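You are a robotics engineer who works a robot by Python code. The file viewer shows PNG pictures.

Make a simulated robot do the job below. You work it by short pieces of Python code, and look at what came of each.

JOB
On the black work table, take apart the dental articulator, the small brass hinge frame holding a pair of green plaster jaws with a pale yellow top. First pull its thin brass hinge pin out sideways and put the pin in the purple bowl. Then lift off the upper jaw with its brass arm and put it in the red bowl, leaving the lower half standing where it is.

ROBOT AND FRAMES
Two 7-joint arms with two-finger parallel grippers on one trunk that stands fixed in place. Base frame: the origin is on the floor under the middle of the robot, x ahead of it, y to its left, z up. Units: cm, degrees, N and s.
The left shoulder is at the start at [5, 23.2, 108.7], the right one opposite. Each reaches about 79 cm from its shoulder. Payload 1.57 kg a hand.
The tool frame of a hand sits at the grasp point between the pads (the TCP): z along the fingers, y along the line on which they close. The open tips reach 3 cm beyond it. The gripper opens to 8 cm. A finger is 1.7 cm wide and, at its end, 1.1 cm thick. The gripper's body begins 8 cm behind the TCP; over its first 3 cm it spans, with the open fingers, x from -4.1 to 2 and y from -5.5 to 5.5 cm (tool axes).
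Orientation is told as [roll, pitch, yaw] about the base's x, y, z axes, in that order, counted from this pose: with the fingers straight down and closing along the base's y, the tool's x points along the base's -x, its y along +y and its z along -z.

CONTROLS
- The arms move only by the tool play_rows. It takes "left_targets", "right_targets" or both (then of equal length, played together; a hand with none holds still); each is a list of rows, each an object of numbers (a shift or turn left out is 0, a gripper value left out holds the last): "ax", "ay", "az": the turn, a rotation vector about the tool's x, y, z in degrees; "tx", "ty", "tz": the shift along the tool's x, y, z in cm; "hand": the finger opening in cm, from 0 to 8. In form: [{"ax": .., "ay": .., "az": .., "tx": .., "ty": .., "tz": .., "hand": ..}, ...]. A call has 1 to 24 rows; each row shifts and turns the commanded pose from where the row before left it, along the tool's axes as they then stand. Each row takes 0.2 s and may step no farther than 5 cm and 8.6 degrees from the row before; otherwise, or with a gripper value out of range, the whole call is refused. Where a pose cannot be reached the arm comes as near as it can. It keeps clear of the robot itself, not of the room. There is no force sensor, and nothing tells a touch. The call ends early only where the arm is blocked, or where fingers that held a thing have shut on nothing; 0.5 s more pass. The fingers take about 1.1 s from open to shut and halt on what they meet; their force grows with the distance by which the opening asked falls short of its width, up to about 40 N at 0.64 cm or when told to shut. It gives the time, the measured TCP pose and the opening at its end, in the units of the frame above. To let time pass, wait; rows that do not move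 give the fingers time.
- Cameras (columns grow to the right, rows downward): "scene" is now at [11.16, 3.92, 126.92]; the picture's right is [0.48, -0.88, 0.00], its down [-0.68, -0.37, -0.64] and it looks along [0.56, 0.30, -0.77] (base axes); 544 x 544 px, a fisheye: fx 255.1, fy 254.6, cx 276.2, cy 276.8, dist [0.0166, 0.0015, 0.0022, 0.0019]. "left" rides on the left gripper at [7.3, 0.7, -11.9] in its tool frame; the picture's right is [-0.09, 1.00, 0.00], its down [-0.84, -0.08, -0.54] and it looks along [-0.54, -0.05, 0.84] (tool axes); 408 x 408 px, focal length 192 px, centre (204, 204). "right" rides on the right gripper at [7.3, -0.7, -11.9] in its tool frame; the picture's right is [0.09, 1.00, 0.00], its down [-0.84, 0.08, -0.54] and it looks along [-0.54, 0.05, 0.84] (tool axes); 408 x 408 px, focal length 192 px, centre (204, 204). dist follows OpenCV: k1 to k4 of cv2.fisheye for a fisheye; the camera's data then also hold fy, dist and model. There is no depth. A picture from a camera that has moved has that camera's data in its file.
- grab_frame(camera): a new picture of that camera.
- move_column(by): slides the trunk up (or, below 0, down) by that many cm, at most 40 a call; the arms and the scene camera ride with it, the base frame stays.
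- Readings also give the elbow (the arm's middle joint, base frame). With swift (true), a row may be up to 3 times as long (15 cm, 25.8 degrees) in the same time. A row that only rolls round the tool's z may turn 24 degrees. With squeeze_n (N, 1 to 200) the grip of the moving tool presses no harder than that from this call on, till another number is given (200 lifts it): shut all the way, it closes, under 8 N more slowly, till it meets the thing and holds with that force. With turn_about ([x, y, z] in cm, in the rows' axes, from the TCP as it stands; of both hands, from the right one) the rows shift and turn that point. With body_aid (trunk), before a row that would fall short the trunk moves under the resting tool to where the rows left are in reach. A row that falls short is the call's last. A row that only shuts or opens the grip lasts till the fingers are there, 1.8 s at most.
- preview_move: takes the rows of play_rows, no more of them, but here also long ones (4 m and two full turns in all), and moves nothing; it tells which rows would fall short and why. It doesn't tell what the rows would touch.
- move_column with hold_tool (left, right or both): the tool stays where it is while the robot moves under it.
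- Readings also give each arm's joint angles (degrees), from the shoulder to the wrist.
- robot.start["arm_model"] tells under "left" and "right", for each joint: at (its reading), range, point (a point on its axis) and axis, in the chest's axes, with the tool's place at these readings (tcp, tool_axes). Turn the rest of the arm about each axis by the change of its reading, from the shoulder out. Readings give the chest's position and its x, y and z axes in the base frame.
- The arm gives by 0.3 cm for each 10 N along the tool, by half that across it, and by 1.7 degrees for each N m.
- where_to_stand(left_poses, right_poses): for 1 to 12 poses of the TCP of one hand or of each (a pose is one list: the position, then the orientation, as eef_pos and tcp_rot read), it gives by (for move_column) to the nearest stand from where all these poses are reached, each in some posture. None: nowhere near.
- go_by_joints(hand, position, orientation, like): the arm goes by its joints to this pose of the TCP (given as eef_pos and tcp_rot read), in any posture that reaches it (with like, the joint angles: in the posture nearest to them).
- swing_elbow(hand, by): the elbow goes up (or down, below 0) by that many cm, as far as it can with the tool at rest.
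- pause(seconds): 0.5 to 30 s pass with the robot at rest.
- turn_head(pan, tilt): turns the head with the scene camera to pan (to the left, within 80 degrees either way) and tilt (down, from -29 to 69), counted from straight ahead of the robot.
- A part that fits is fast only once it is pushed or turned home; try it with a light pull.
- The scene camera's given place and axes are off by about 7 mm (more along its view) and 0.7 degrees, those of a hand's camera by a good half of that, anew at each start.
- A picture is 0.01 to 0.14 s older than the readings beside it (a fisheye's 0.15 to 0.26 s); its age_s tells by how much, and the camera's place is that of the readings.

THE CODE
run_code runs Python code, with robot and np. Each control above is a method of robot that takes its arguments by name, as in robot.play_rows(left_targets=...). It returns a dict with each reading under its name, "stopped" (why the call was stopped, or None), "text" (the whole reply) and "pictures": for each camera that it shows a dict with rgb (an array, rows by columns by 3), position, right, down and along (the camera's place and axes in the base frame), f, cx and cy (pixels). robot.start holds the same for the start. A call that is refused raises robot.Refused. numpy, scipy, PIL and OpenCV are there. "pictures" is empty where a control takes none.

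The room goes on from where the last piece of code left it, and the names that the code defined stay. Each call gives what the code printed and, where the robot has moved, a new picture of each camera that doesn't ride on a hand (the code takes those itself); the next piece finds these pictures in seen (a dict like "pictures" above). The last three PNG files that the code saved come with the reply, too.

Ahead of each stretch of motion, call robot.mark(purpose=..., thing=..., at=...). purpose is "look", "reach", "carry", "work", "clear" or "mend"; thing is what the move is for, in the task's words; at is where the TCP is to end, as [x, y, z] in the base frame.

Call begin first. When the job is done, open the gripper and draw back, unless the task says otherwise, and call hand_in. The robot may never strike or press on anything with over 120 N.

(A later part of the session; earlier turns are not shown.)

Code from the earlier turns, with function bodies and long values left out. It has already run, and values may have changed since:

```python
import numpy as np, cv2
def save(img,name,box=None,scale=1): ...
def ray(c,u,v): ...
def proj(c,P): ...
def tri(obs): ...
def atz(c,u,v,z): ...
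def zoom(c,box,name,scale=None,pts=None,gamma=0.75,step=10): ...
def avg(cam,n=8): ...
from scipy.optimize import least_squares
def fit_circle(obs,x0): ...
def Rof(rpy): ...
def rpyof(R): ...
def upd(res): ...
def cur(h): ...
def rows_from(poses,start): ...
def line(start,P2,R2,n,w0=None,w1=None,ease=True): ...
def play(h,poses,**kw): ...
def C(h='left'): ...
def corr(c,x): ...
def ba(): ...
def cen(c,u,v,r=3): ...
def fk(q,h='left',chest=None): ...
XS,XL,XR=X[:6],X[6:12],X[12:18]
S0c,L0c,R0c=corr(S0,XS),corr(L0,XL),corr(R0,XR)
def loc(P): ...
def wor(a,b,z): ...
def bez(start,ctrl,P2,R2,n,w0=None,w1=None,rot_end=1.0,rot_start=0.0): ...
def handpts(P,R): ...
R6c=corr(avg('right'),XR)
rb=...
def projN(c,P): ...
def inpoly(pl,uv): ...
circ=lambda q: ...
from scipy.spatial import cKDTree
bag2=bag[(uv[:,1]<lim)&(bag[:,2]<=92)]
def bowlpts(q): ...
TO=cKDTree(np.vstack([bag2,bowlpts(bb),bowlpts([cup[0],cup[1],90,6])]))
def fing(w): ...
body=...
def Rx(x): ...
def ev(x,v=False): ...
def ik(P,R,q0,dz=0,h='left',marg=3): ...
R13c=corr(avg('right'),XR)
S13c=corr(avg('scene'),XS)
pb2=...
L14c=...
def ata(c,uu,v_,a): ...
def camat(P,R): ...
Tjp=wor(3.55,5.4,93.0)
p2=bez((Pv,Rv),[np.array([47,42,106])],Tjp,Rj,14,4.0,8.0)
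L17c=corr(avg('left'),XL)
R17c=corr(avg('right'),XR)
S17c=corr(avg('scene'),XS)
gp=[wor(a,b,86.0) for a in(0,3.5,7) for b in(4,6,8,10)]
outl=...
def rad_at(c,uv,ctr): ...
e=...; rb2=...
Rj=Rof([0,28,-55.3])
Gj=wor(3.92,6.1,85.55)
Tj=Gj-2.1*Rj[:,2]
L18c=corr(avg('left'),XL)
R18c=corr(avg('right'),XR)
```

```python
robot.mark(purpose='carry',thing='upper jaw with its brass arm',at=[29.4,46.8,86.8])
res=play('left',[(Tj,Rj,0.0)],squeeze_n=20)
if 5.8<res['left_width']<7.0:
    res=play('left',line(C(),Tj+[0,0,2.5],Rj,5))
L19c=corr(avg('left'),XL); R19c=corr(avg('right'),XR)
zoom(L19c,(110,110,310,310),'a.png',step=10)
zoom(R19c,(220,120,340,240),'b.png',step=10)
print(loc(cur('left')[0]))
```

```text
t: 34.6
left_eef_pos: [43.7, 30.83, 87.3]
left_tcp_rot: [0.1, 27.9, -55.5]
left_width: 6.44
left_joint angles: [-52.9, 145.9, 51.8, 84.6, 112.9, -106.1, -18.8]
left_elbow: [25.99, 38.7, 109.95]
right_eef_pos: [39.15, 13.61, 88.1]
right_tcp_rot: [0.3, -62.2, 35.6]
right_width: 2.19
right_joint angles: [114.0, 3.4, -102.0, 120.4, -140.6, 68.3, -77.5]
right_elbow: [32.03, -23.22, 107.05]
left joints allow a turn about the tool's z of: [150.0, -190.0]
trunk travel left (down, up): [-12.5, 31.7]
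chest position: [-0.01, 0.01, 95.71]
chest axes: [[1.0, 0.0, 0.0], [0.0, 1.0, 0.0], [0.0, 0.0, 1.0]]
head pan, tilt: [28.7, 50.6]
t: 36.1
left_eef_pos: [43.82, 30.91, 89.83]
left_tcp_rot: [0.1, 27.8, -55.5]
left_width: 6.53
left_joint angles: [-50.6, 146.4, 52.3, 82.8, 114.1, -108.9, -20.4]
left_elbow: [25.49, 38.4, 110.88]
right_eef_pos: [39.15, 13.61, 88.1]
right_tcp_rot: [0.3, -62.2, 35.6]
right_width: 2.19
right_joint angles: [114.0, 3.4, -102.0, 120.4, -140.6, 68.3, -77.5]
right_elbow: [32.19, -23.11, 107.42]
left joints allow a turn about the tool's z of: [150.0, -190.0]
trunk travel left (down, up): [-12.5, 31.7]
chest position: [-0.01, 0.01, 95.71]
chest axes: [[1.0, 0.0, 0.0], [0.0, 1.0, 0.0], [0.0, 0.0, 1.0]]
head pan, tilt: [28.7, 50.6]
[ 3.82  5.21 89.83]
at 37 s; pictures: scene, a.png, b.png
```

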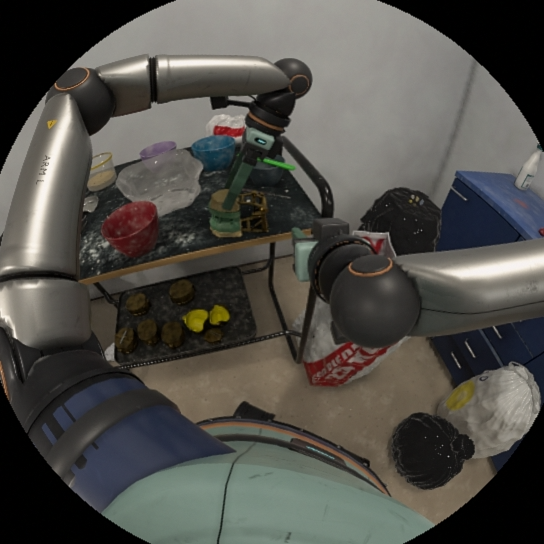

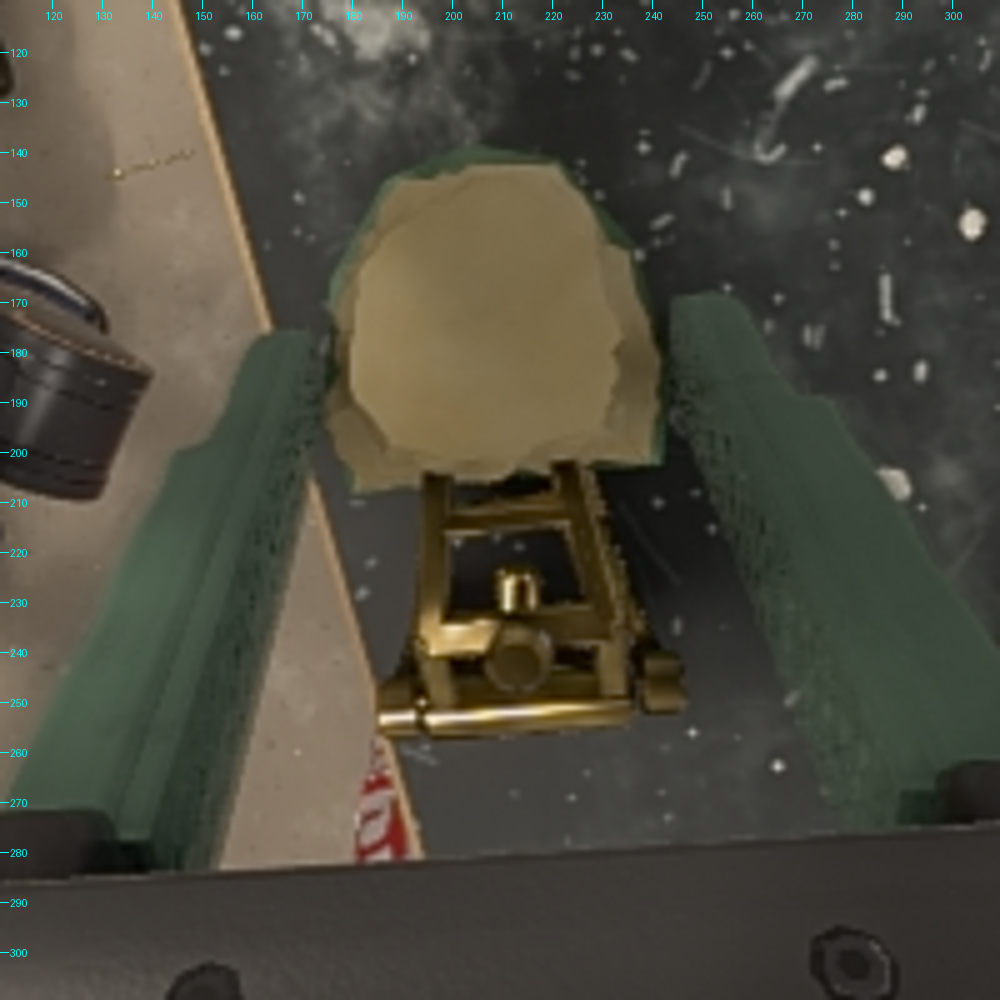

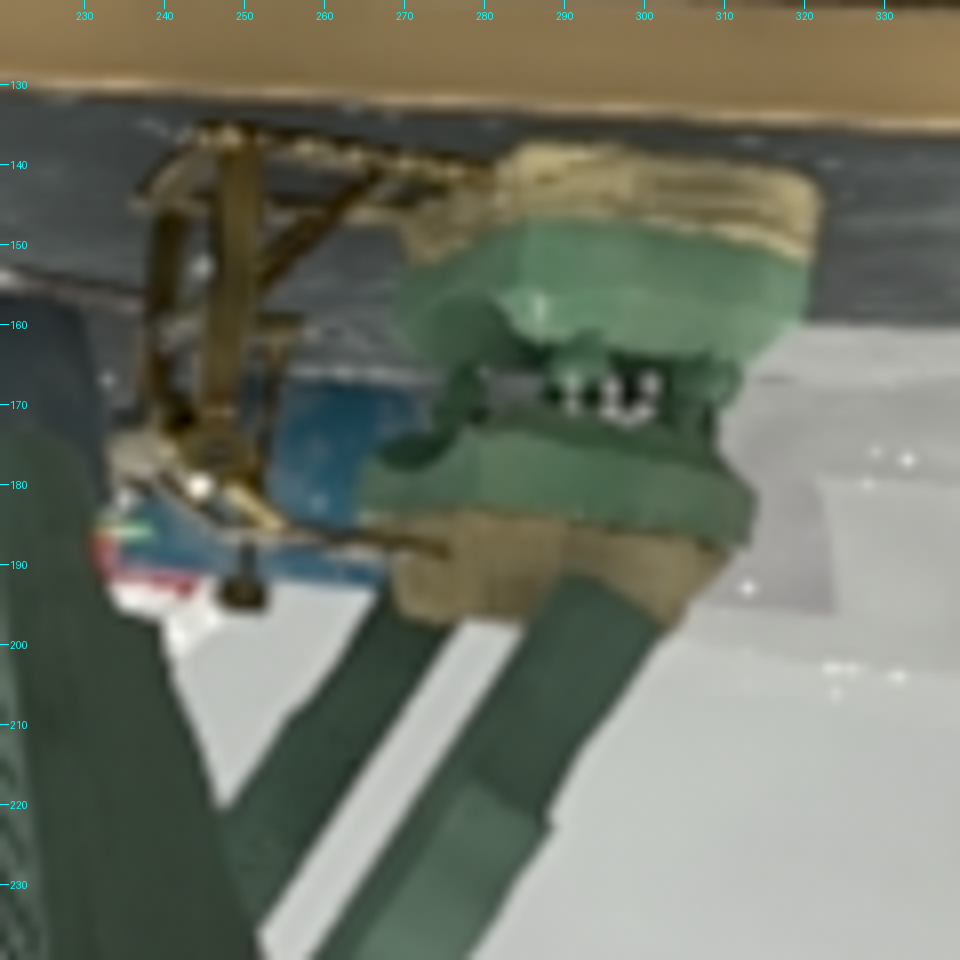

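```python
print([loc(atz(L19c,*uv,85.9)) for uv in[(175.3,192),(242.7,186)]])
robot.mark(purpose='mend',thing='upper jaw with its brass arm',at=Tj.round(2).tolist())
st=C()
ps=line(st,Tj,Rj,5); ps=[(st[0],Rj,7.8)]+[(q[0],q[1],7.8) for q in ps]
res=play('left',ps,squeeze_n=200)
L20c=corr(avg('left'),XL)
zoom(L20c,(110,110,310,310),'a.png',step=10)
res=play('left',[(Tj,Rj,6.9),(Tj,Rj,5.95),(Tj,Rj,None)])
L21c=corr(avg('left'),XL); R21c=corr(avg('right'),XR)
zoom(L21c,(110,110,310,310),'b.png',step=10)
zoom(R21c,(220,120,340,240),'c.png',step=10)
```

```text
[array([ 0.79,  5.84, 85.9 ]), array([ 7.14,  5.75, 85.9 ])]
t: 38.6
left_eef_pos: [43.87, 30.84, 87.19]
left_tcp_rot: [0.1, 27.8, -55.5]
left_width: 7.76
left_joint angles: [-52.6, 145.9, 51.3, 84.8, 113.2, -105.7, -18.8]
left_elbow: [25.83, 38.63, 110.02]
right_eef_pos: [39.15, 13.61, 88.1]
right_tcp_rot: [0.3, -62.2, 35.6]
right_width: 2.19
right_joint angles: [114.0, 3.4, -102.0, 120.4, -140.6, 68.3, -77.5]
right_elbow: [31.97, -22.94, 107.54]
left joints allow a turn about the tool's z of: [150.0, -190.0]
trunk travel left (down, up): [-12.5, 31.7]
chest position: [-0.01, 0.01, 95.71]
chest axes: [[1.0, 0.0, 0.0], [0.0, 1.0, 0.0], [0.0, 0.0, 1.0]]
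head pan, tilt: [28.7, 50.6]
t: 39.8
left_eef_pos: [43.87, 30.85, 87.16]
left_tcp_rot: [0.1, 27.8, -55.5]
left_width: 6.42
left_joint angles: [-52.6, 145.9, 51.3, 84.8, 113.2, -105.7, -18.8]
left_elbow: [25.83, 38.63, 110.02]
right_eef_pos: [39.15, 13.61, 88.1]
right_tcp_rot: [0.3, -62.2, 35.6]
right_width: 2.19
right_joint angles: [114.0, 3.4, -102.0, 120.4, -140.6, 68.3, -77.5]
right_elbow: [31.97, -22.94, 107.54]
left joints allow a turn about the tool's z of: [150.0, -190.0]
trunk travel left (down, up): [-12.5, 31.7]
chest position: [-0.01, 0.01, 95.71]
chest axes: [[1.0, 0.0, 0.0], [0.0, 1.0, 0.0], [0.0, 0.0, 1.0]]
head pan, tilt: [28.7, 50.6]
at 40 s; pictures: scene, a.png, b.png, c.png
```

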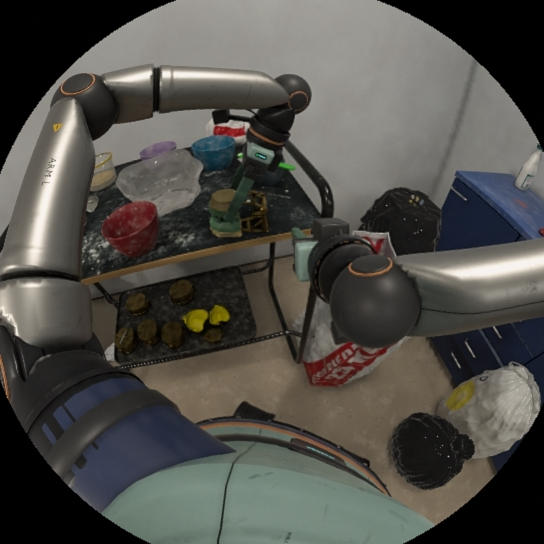

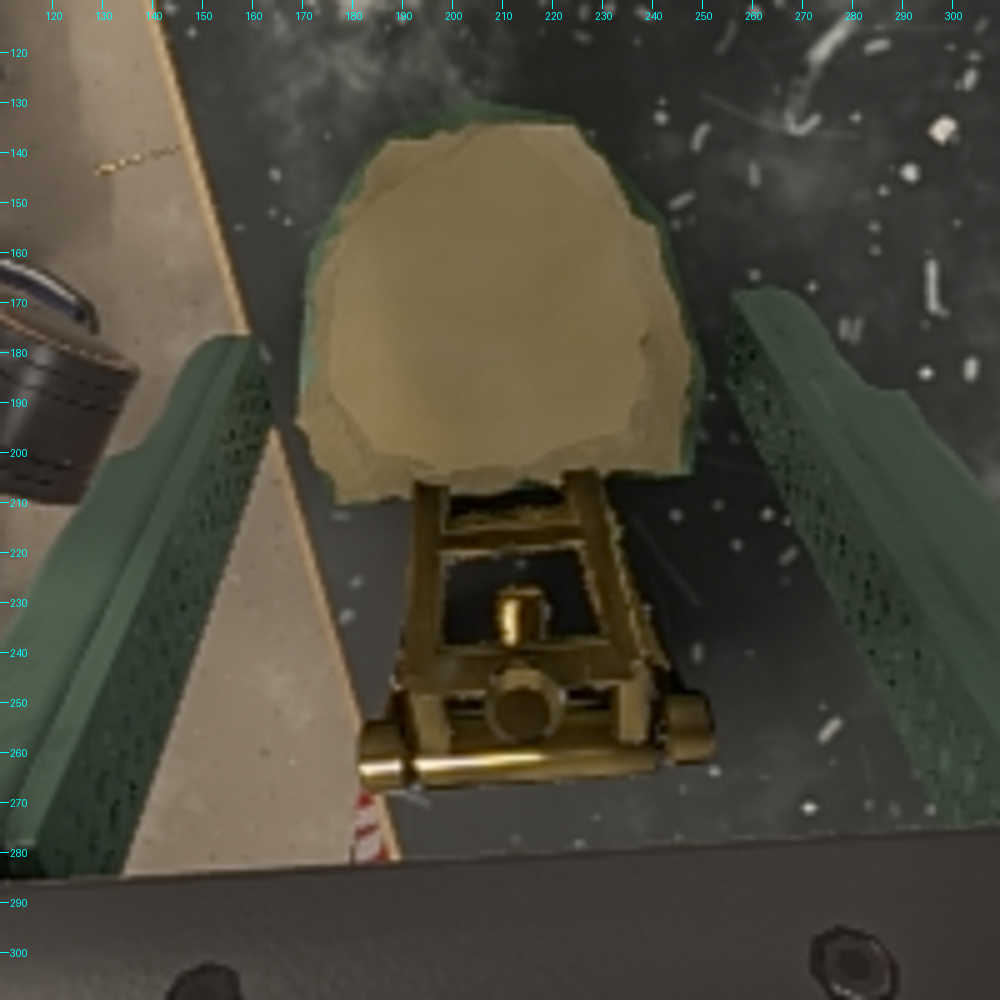

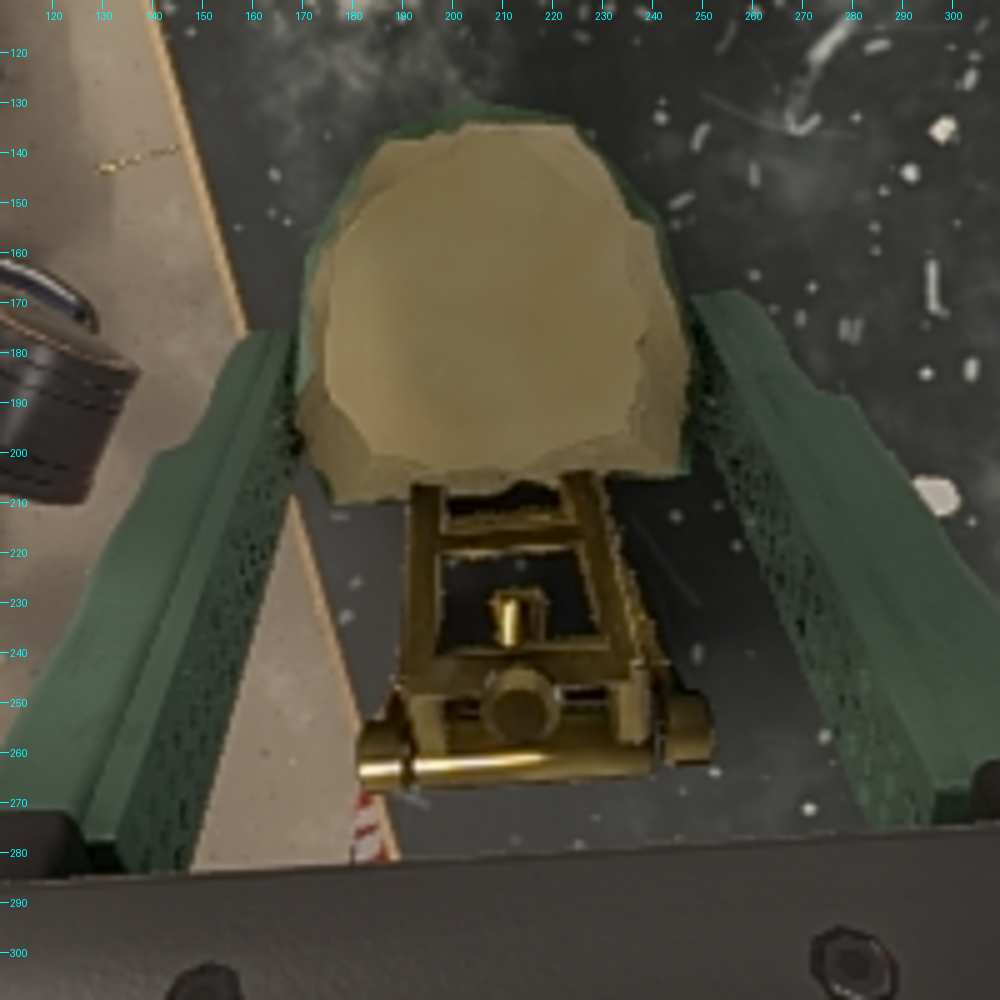

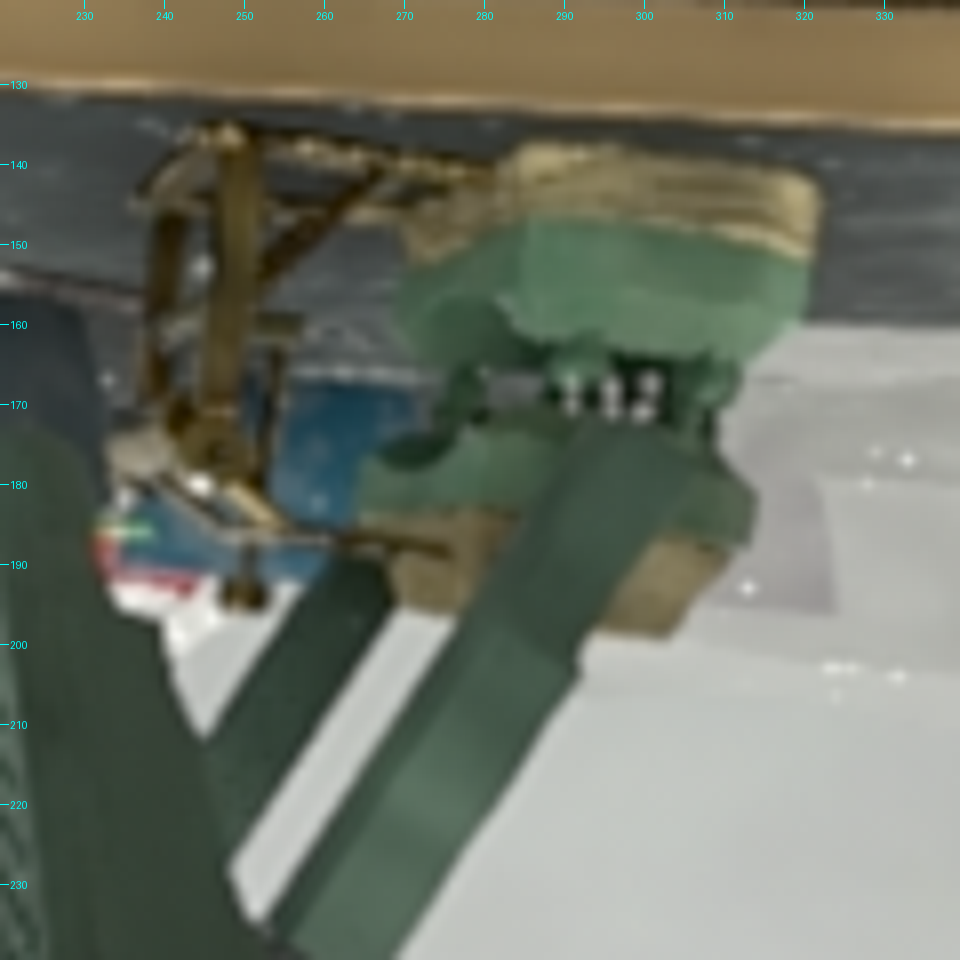

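```python
Pgrip,Rgrip=cur('left')
robot.mark(purpose='carry',thing='upper jaw with its brass arm',at=[29.4,46.8,86.8])
res=play('left',line(C(),Tj+[0,0,2.5],Rj,5))
L22c=corr(avg('left'),XL); R22c=corr(avg('right'),XR)
zoom(L22c,(110,110,310,310),'a.png',step=10)
zoom(R22c,(220,120,340,240),'b.png',step=10)
```

```text
t: 41.1
left_eef_pos: [43.75, 30.93, 89.7]
left_tcp_rot: [0.1, 27.7, -55.5]
left_width: 6.42
left_joint angles: [-50.3, 146.5, 51.9, 82.8, 114.4, -108.6, -20.5]
left_elbow: [25.27, 38.18, 111.16]
right_eef_pos: [39.16, 13.61, 88.1]
right_tcp_rot: [0.3, -62.2, 35.6]
right_width: 2.19
right_joint angles: [114.0, 3.4, -102.0, 120.4, -140.6, 68.3, -77.5]
right_elbow: [31.97, -22.94, 107.54]
left joints allow a turn about the tool's z of: [150.0, -190.0]
trunk travel left (down, up): [-12.5, 31.7]
chest position: [0.0, 0.01, 95.71]
chest axes: [[1.0, 0.0, -0.0001], [0.0, 1.0, -0.0001], [0.0001, 0.0001, 1.0]]
head pan, tilt: [28.7, 50.6]
at 41 s; pictures: scene, a.png, b.png
```

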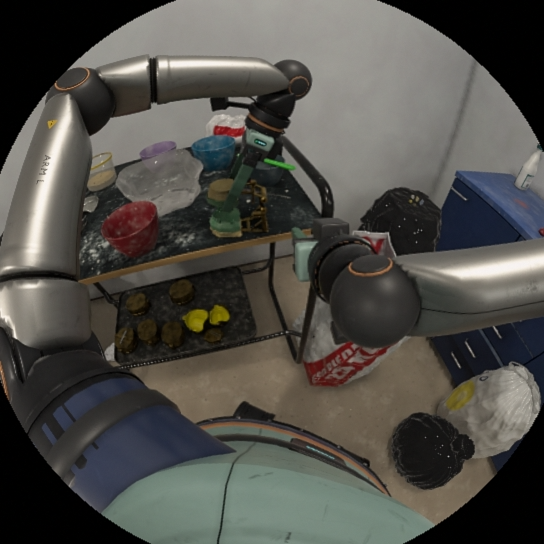

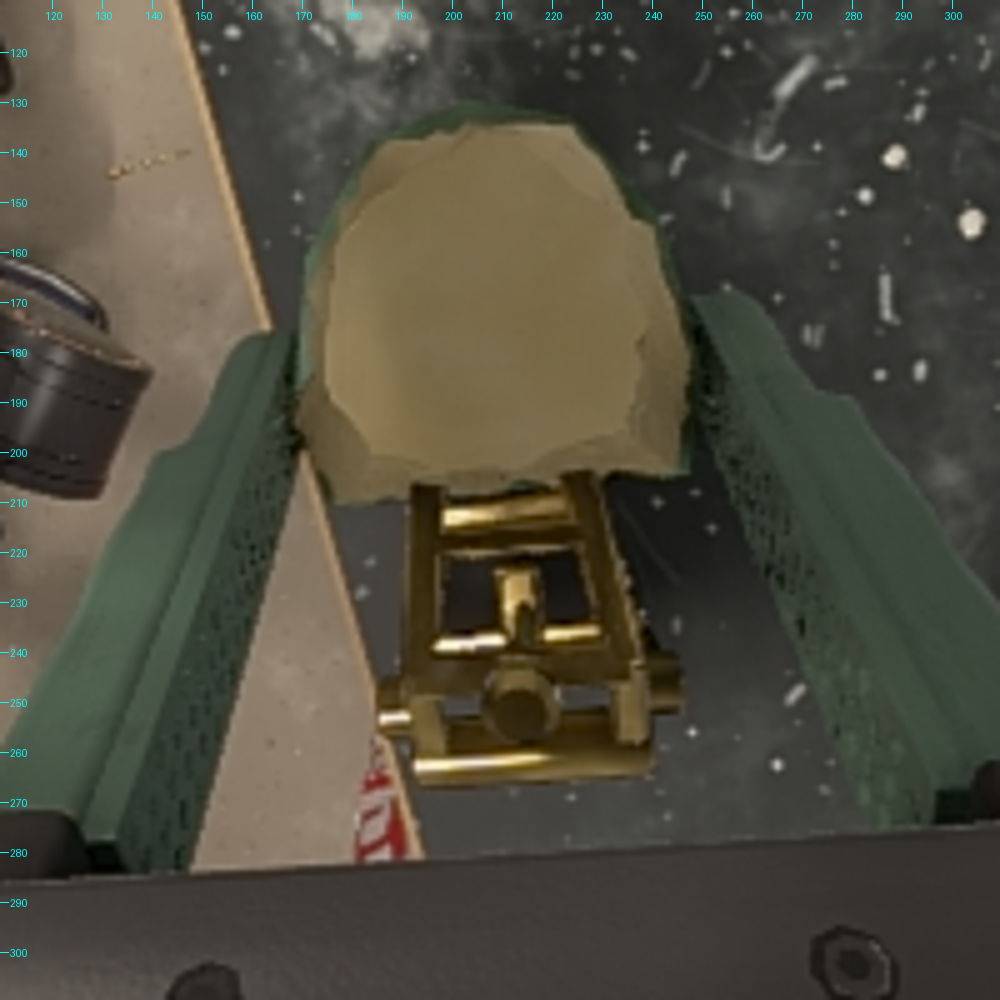

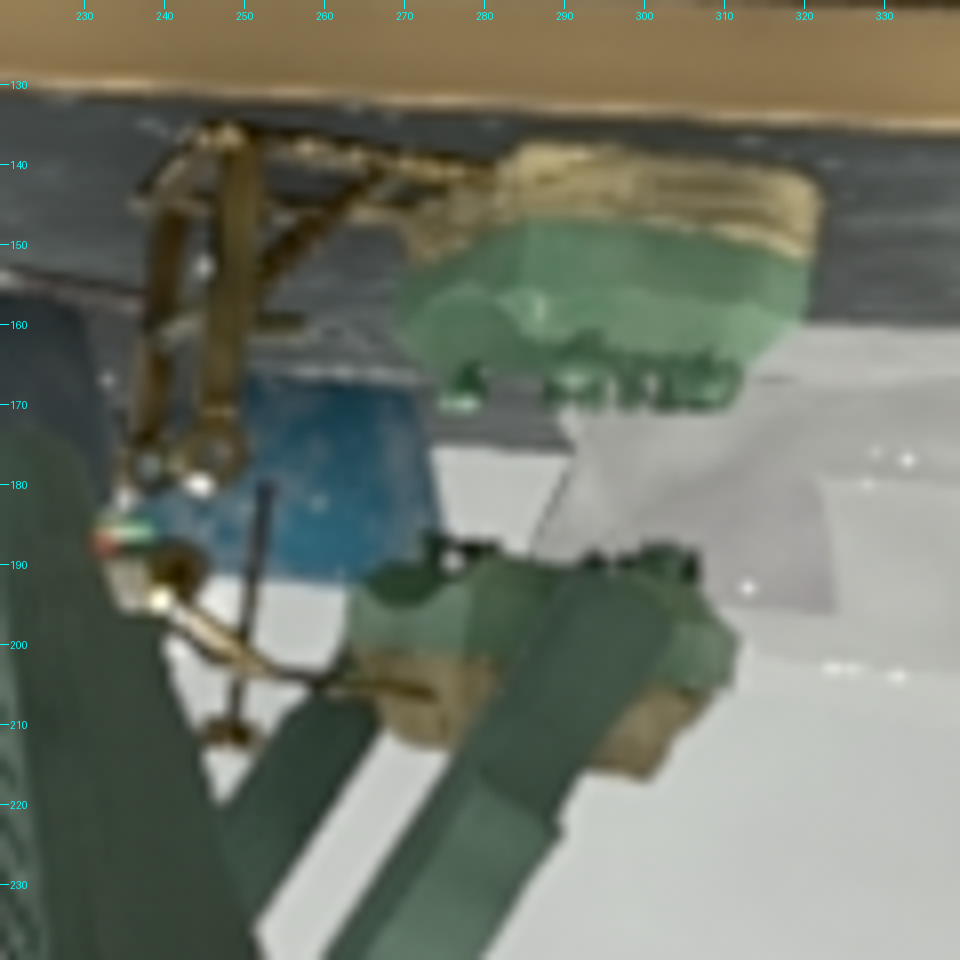

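```python
ol=outl[:,:2]+[0.03,-0.15]; ctr=np.array([3.93,7.1])
pc=[]
for i in range(len(ol)):
    for s in(0,.5):
        q=ol[i]*(1-s)+ol[(i+1)%len(ol)]*s
        pc+=[[*q,84.7],[*q,85.9],[*(ctr+(q-ctr)*.78),87.7],[*(ctr+(q-ctr)*.75),83.7]]
pc+=[[3.93+a,-0.4+.55*np.cos(t),84.95+.55*np.sin(t)] for a in(-2,0,2) for t in np.linspace(0,6.28,9)]
pc+=[[3.93,1.6,z] for z in(83,84,85,88)]+[[3.93+a,b,86.2] for a in(-1.9,1.9) for b in(1.5,3)]
pc=np.array([wor(*q) for q in pc]); piece_t=(pc-Pgrip)@Rgrip
rbc=np.array([29.5,46.65])
prof=np.array([[0,80.45],[3.7,80.45],[4.65,82],[5.3,84],[5.7,87.0],[6.05,87.0]])
def clr(Q,c=None):
    c=rbc if c is None else c
    rz=np.c_[np.linalg.norm(Q[:,:2]-c,axis=1),Q[:,2]]; best=np.full(len(Q),99.)
    for a,b in zip(prof,prof[1:]):
        t=np.clip((rz-a)@(b-a)/((b-a)@(b-a)),0,1); best=np.minimum(best,np.linalg.norm(rz-a-t[:,None]*(b-a),axis=1))
    out=(rz[:,1]<np.interp(rz[:,0],prof[:,0],prof[:,1]))&(rz[:,0]<7)
    return np.where(out,-best,best)
def fing2(w): return np.array([[x,s*(w/2+(1.1+(3-z)*0.1+(0.4 if z<-0.5 else 0))),z] for x in(-.85,.85) for s in(-1,1) for z in np.arange(-6,3.1,.5)])
for tilt in(25,30,35,40,45,50):
    Rr_=Rof([0,28-tilt,-55.3]); hv=-np.array([np.cos(np.radians(-55.3)),np.sin(np.radians(-55.3)),0]); best=None
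    for r_ in np.arange(-1.5,2.5,.1):
        for z in np.arange(85,91,.1):
            P=np.r_[rbc,z]+r_*hv; Q=P+piece_t@Rr_.T; c1=clr(Q).min(); c2=clr(P+fing2(7.1)@Rr_.T).min()
            if c1>0.2 and c2>0.25:
                if best is None or z-0.2*c1<best[0]: best=(z-0.2*c1,z,r_,c1,c2,Q[:,2].min(),clr(Q[-35:]).min())
                break
    print(tilt,np.round(best[1:],2))
```

```text
25 [87.5  -0.2   0.3   0.62 82.48  0.3 ]
30 [86.9   0.7   0.23  0.37 81.67  0.23]
35 [86.4   0.7   0.26  0.27 81.    0.26]
40 [86.5   0.5   0.53  0.3  80.98  0.63]
45 [86.6   0.4   0.54  0.31 80.99  0.54]
50 [86.7   0.5   0.6   0.31 81.05  0.7 ]
at 41 s; pictures: none, as the robot has not moved
```

```python
Rr_=Rof([0,-10,-55.3]); Pr_=np.r_[rbc,86.3]+0.55*hv; Prp=Pr_+[0,0,7.5]
st=C()
p3=bez(st,[st[0]+[-0.5,0.7,6],Prp+[1.5,-2,5]],Prp,Rr_,12,rot_start=0.05,rot_end=0.9)
p4=line((Prp,Rr_),Pr_,Rr_,7)
for q in p3:
    P,R=q[0],q[1]; Q=P+piece_t@R.T; hb=np.vstack([P+fing(6.5)@R.T,P+body@R.T,Q]); print(P.round(1),Q[:,2].min().round(1),clr(Q).min().round(1),TO.query(hb)[0].min().round(1))
t=robot.preview_move(left_targets=rows_from(p3+p4,st))['text']; print(t)
if t.startswith('every row'):
    robot.mark(purpose='carry',thing='upper jaw with its brass arm',at=Pr_.round(2).tolist())
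    res=play('left',p3)
    L23c=corr(avg('left'),XL); R23c=corr(avg('right'),XR)
    zoom(L23c,(100,50,320,270),'a.png',step=10,pts=circ([*rbc,87,5.95]))
    zoom(R23c,(220,110,408,290),'b.png',step=10,pts=circ([*rbc,87,5.95]))
```

```text
[43.7 31.2 91.1] 87.0 9.8 7.1
[42.9 32.  92.4] 88.5 9.1 6.7
[41.8 33.3 93.6] 89.6 8.1 6.1
[40.4 34.8 94.6] 90.3 6.8 5.4
[38.7 36.6 95.4] 90.8 5.6 5.1
[37.  38.4 96. ] 91.2 4.7 5.0
[35.3 40.3 96.3] 91.3 4.3 4.3
[33.6 42.1 96.3] 91.2 4.5 3.6
[32.  43.9 96.1] 90.8 4.9 3.2
[30.7 45.3 95.6] 90.2 5.1 2.8
[29.7 46.5 94.8] 89.3 4.2 2.4
[29.2 47.1 93.8] 88.3 2.9 1.6
every row is in reach
t: 43.9
left_eef_pos: [29.0, 47.16, 93.72]
left_tcp_rot: [0.2, -9.9, -55.4]
left_width: 6.42
left_joint angles: [42.8, 107.8, -18.0, 102.7, 117.2, -104.8, -45.9]
left_elbow: [0.45, 51.14, 103.3]
right_eef_pos: [39.17, 13.61, 88.07]
right_tcp_rot: [0.3, -62.2, 35.6]
right_width: 2.19
right_joint angles: [114.1, 3.4, -102.0, 120.4, -140.5, 68.3, -77.5]
right_elbow: [32.17, -23.09, 107.42]
left joints allow a turn about the tool's z of: [130.0, -240.0]
trunk travel left (down, up): [-12.5, 31.7]
chest position: [0.01, 0.02, 95.66]
chest axes: [[1.0, -0.0001, -0.0002], [0.0001, 1.0, -0.0002], [0.0002, 0.0002, 1.0]]
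head pan, tilt: [28.7, 50.6]
at 44 s; pictures: scene, a.png, b.png
```

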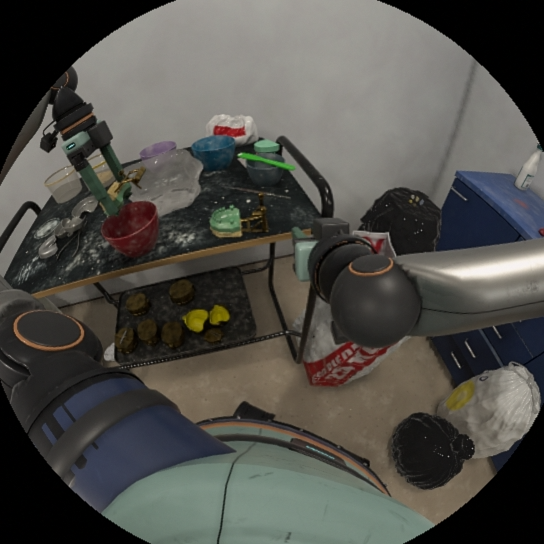

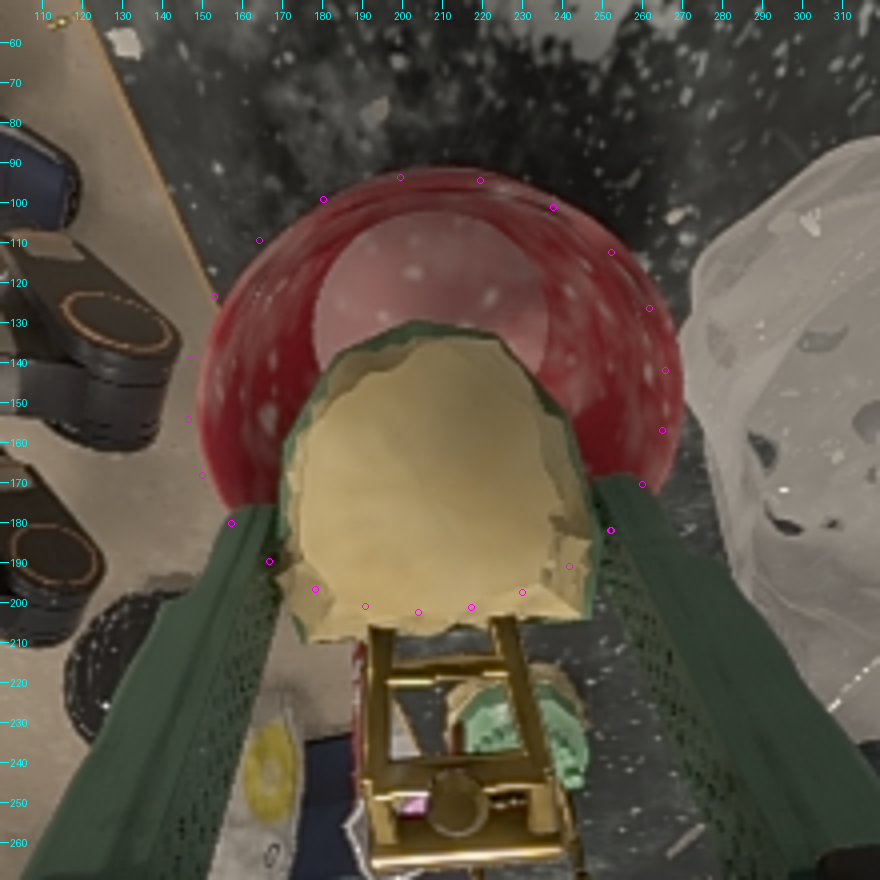

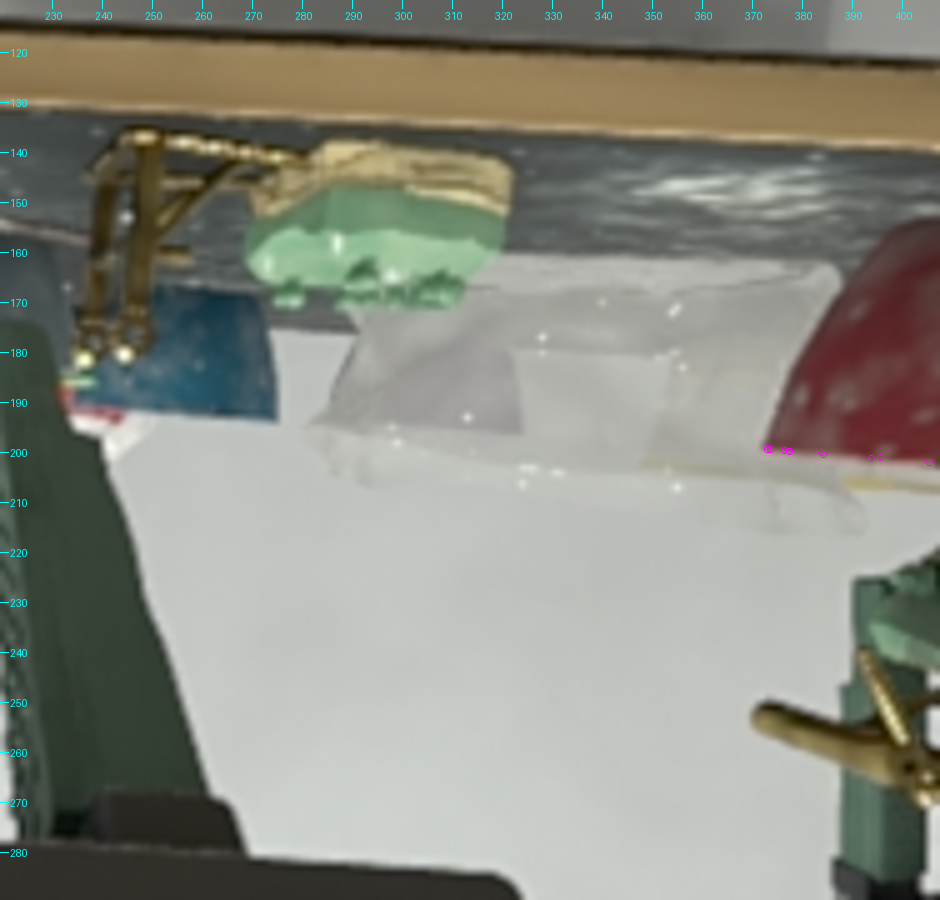

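```python
rim=np.array([atz(L23c,*uv,87.05) for uv in [(149,150),(154,172),(154,127),(168,107),(188,95),(210,91),(232,95.5),(252,108),(265,126),(270.5,147),(265,170)]])
s=least_squares(lambda x:np.linalg.norm(rim[:,:2]-x[:2],axis=1)-x[2],[29.5,46.6,6]); print(s.x.round(2),s.fun.round(2)); rbc2=s.x[:2]
flo=np.array([atz(L23c,*uv,80.4) for uv in [(178,130),(186,110),(206,102),(227,109),(236.5,130)]])
s=least_squares(lambda x:np.linalg.norm(flo[:,:2]-x[:2],axis=1)-x[2],[29.5,46.6,4]); print('floor',s.x.round(2))
m=inpoly([(269,136),(273,114),(285,101),(303,88),(320,82),(420,60),(690,60),(690,260),(320,260),(300,235),(283,205),(276,165)],projN(L23c,bag2))
uv=projN(L17c,bag2); m&=inpoly([(240,0),(241,25),(250,45),(262,70),(274,95),(288,108),(323,114),(370,102),(408,84),(690,60),(690,0)],uv)|(uv[:,1]<0)
bag3=bag2[m]; T3=cKDTree(bag3)
Pr_=np.r_[rbc2,86.3]+0.5*hv
def fing3(w): return np.array([[x,s*(w/2+(1.1+(3-z)*0.1+(0.3 if z<-0.5 else 0))),z] for x in(-.85,.85) for s in(-1,1) for z in np.arange(-8,3.1,.5)])
for yaw in(-55.3,-65,-45):
    R_=Rof([0,-10,yaw]); hb=np.vstack([Pr_+fing3(7.1)@R_.T,Pr_+body@R_.T]); d,i=T3.query(hb); k=d.argmin(); print(yaw,d[k].round(2),hb[k].round(1),bag3[i[k]])
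zoom(L23c,(0,0,408,408),'a.png',step=40)
```

```text
[29.75 46.84  6.03] [-0.05 -0.01 -0.04  0.05  0.08  0.06 -0.02 -0.08 -0.1   0.02  0.08]
floor [29.81 46.7   3.71]
-55.3 0.27 [33.3 51.5 89.1] [33.5 51.5 89. ]
-65 0.14 [33.9 50.9 89.6] [34.  51.  89.5]
-45 0.4 [33.6 50.9 88.9] [34. 51. 89.]
at 44 s; pictures: a.png
```

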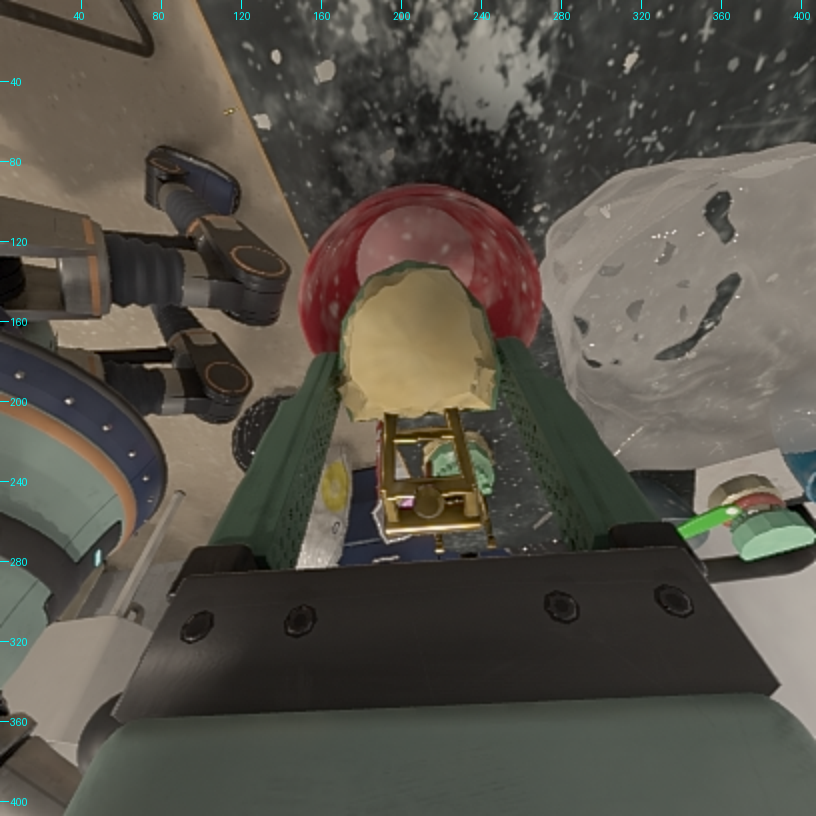

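```python
robot.mark(purpose='carry',thing='upper jaw with its brass arm',at=Pr_.round(2).tolist())
res=play('left',line(C(),Pr_+[0,0,1.8],Rr_,6))
L24c=corr(avg('left'),XL); S24c=corr(avg('scene'),XS)
zoom(L24c,(90,70,330,310),'a.png',step=10,pts=circ([*rbc2,87.05,6.03]))
zoom(S24c,(70,150,190,270),'b.png',step=10)
print(cur('left')[0]-Pr_)
```

```text
t: 45.4
left_eef_pos: [29.45, 47.22, 87.9]
left_tcp_rot: [0.3, -10.0, -55.4]
left_width: 6.42
left_joint angles: [45.1, 111.9, -33.1, 107.9, 116.5, -91.6, -49.4]
left_elbow: [-1.12, 50.94, 103.84]
right_eef_pos: [39.15, 13.62, 88.1]
right_tcp_rot: [0.3, -62.2, 35.6]
right_width: 2.19
right_joint angles: [114.1, 3.4, -102.0, 120.4, -140.6, 68.3, -77.5]
right_elbow: [32.11, -23.21, 107.58]
left joints allow a turn about the tool's z of: [120.0, -250.0]
trunk travel left (down, up): [-12.5, 31.7]
chest position: [-0.01, 0.02, 95.7]
chest axes: [[1.0, 0.0, 0.0], [0.0, 1.0, -0.0001], [0.0, 0.0001, 1.0]]
head pan, tilt: [28.7, 50.6]
[-0.01262749 -0.03298949  1.6       ]
at 45 s; pictures: scene, a.png, b.png
```

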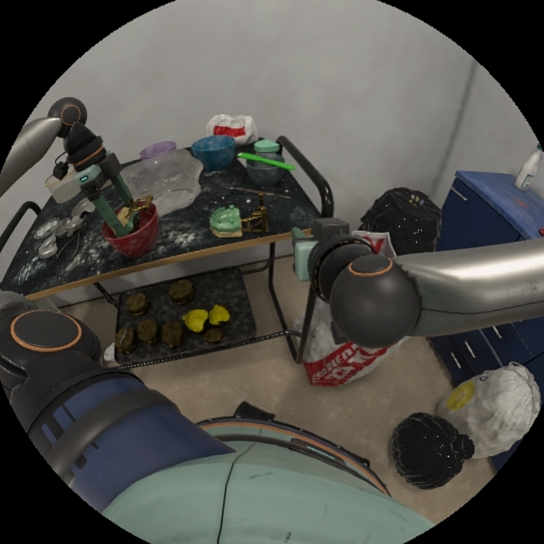

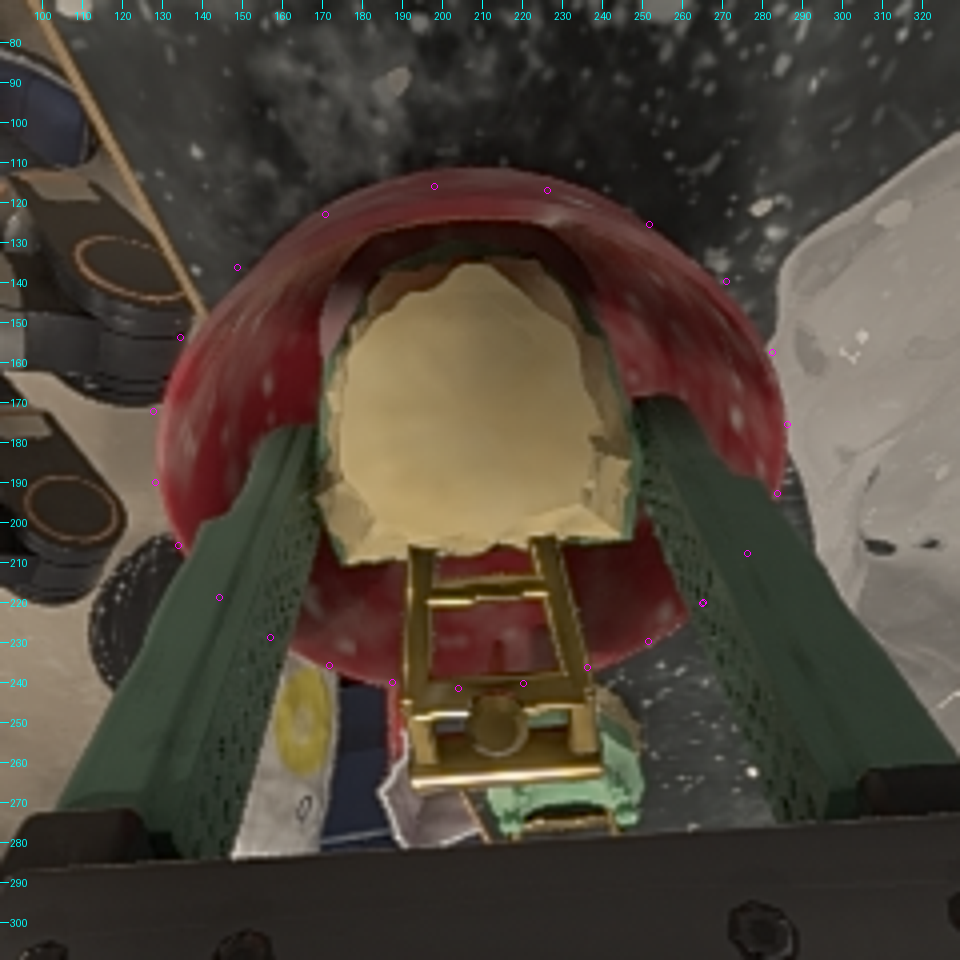

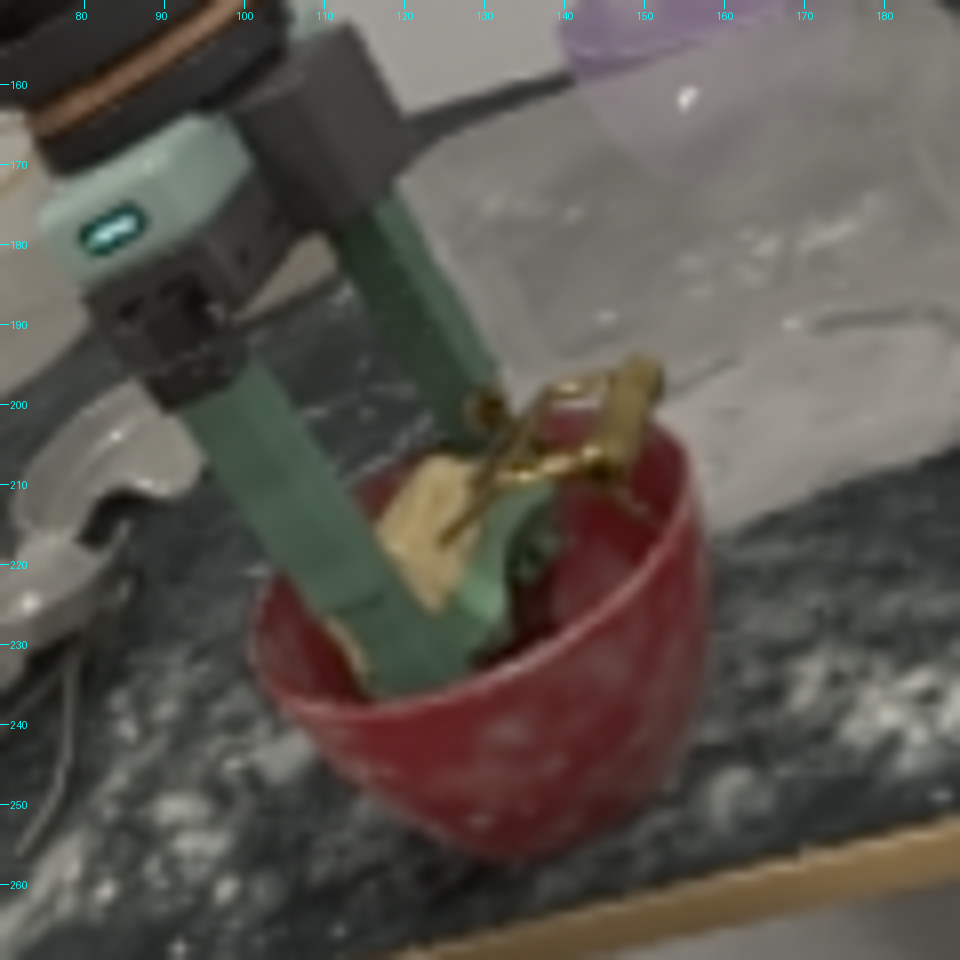

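```python
Pr2=Pr_+0.2*hv
res=play('left',line(C(),Pr2,Rr_,4))
L25c=corr(avg('left',3),XL); zoom(L25c,(90,70,330,310),'a.png',step=10,pts=circ([*rbc2,87.05,6.03]))
robot.mark(purpose='clear',thing='upper jaw with its brass arm',at=(Pr2+[0,0,14]).round(2).tolist())
res=play('left',[(Pr2,Rr_,7.15),(Pr2,Rr_,None)])
L26c=corr(avg('left'),XL); S26c=corr(avg('scene'),XS)
zoom(L26c,(90,70,330,310),'b.png',step=10,pts=circ([*rbc2,87.05,6.03]))
zoom(S26c,(70,150,190,270),'c.png',step=10)
```

```text
t: 46.5
left_eef_pos: [29.16, 47.42, 86.35]
left_tcp_rot: [0.3, -10.1, -55.5]
left_width: 6.42
left_joint angles: [45.9, 112.7, -37.4, 109.2, 116.0, -88.1, -50.6]
left_elbow: [-1.17, 50.85, 103.85]
right_eef_pos: [39.15, 13.58, 88.11]
right_tcp_rot: [0.3, -62.1, 35.5]
right_width: 2.19
right_joint angles: [114.0, 3.4, -102.0, 120.4, -140.6, 68.3, -77.5]
right_elbow: [32.11, -23.21, 107.58]
left joints allow a turn about the tool's z of: [120.0, -250.0]
trunk travel left (down, up): [-12.5, 31.7]
chest position: [-0.01, -0.02, 95.71]
chest axes: [[1.0, 0.0, 0.0], [0.0, 1.0, 0.0004], [0.0, -0.0004, 1.0]]
head pan, tilt: [28.7, 50.6]
t: 47.4
left_eef_pos: [29.28, 47.46, 86.24]
left_tcp_rot: [0.4, -10.2, -55.5]
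left_width: 7.0
left_joint angles: [46.1, 112.9, -37.8, 109.3, 116.0, -87.9, -50.8]
left_elbow: [-1.49, 50.8, 104.01]
right_eef_pos: [39.14, 13.6, 88.1]
right_tcp_rot: [0.3, -62.2, 35.6]
right_width: 2.19
right_joint angles: [114.0, 3.4, -102.0, 120.4, -140.6, 68.3, -77.5]
right_elbow: [32.1, -23.13, 107.43]
left joints allow a turn about the tool's z of: [120.0, -250.0]
trunk travel left (down, up): [-12.5, 31.7]
chest position: [-0.02, -0.0, 95.7]
chest axes: [[1.0, 0.0, 0.0001], [0.0, 1.0, 0.0001], [-0.0001, -0.0001, 1.0]]
head pan, tilt: [28.7, 50.6]
at 47 s; pictures: scene, a.png, b.png, c.png
```

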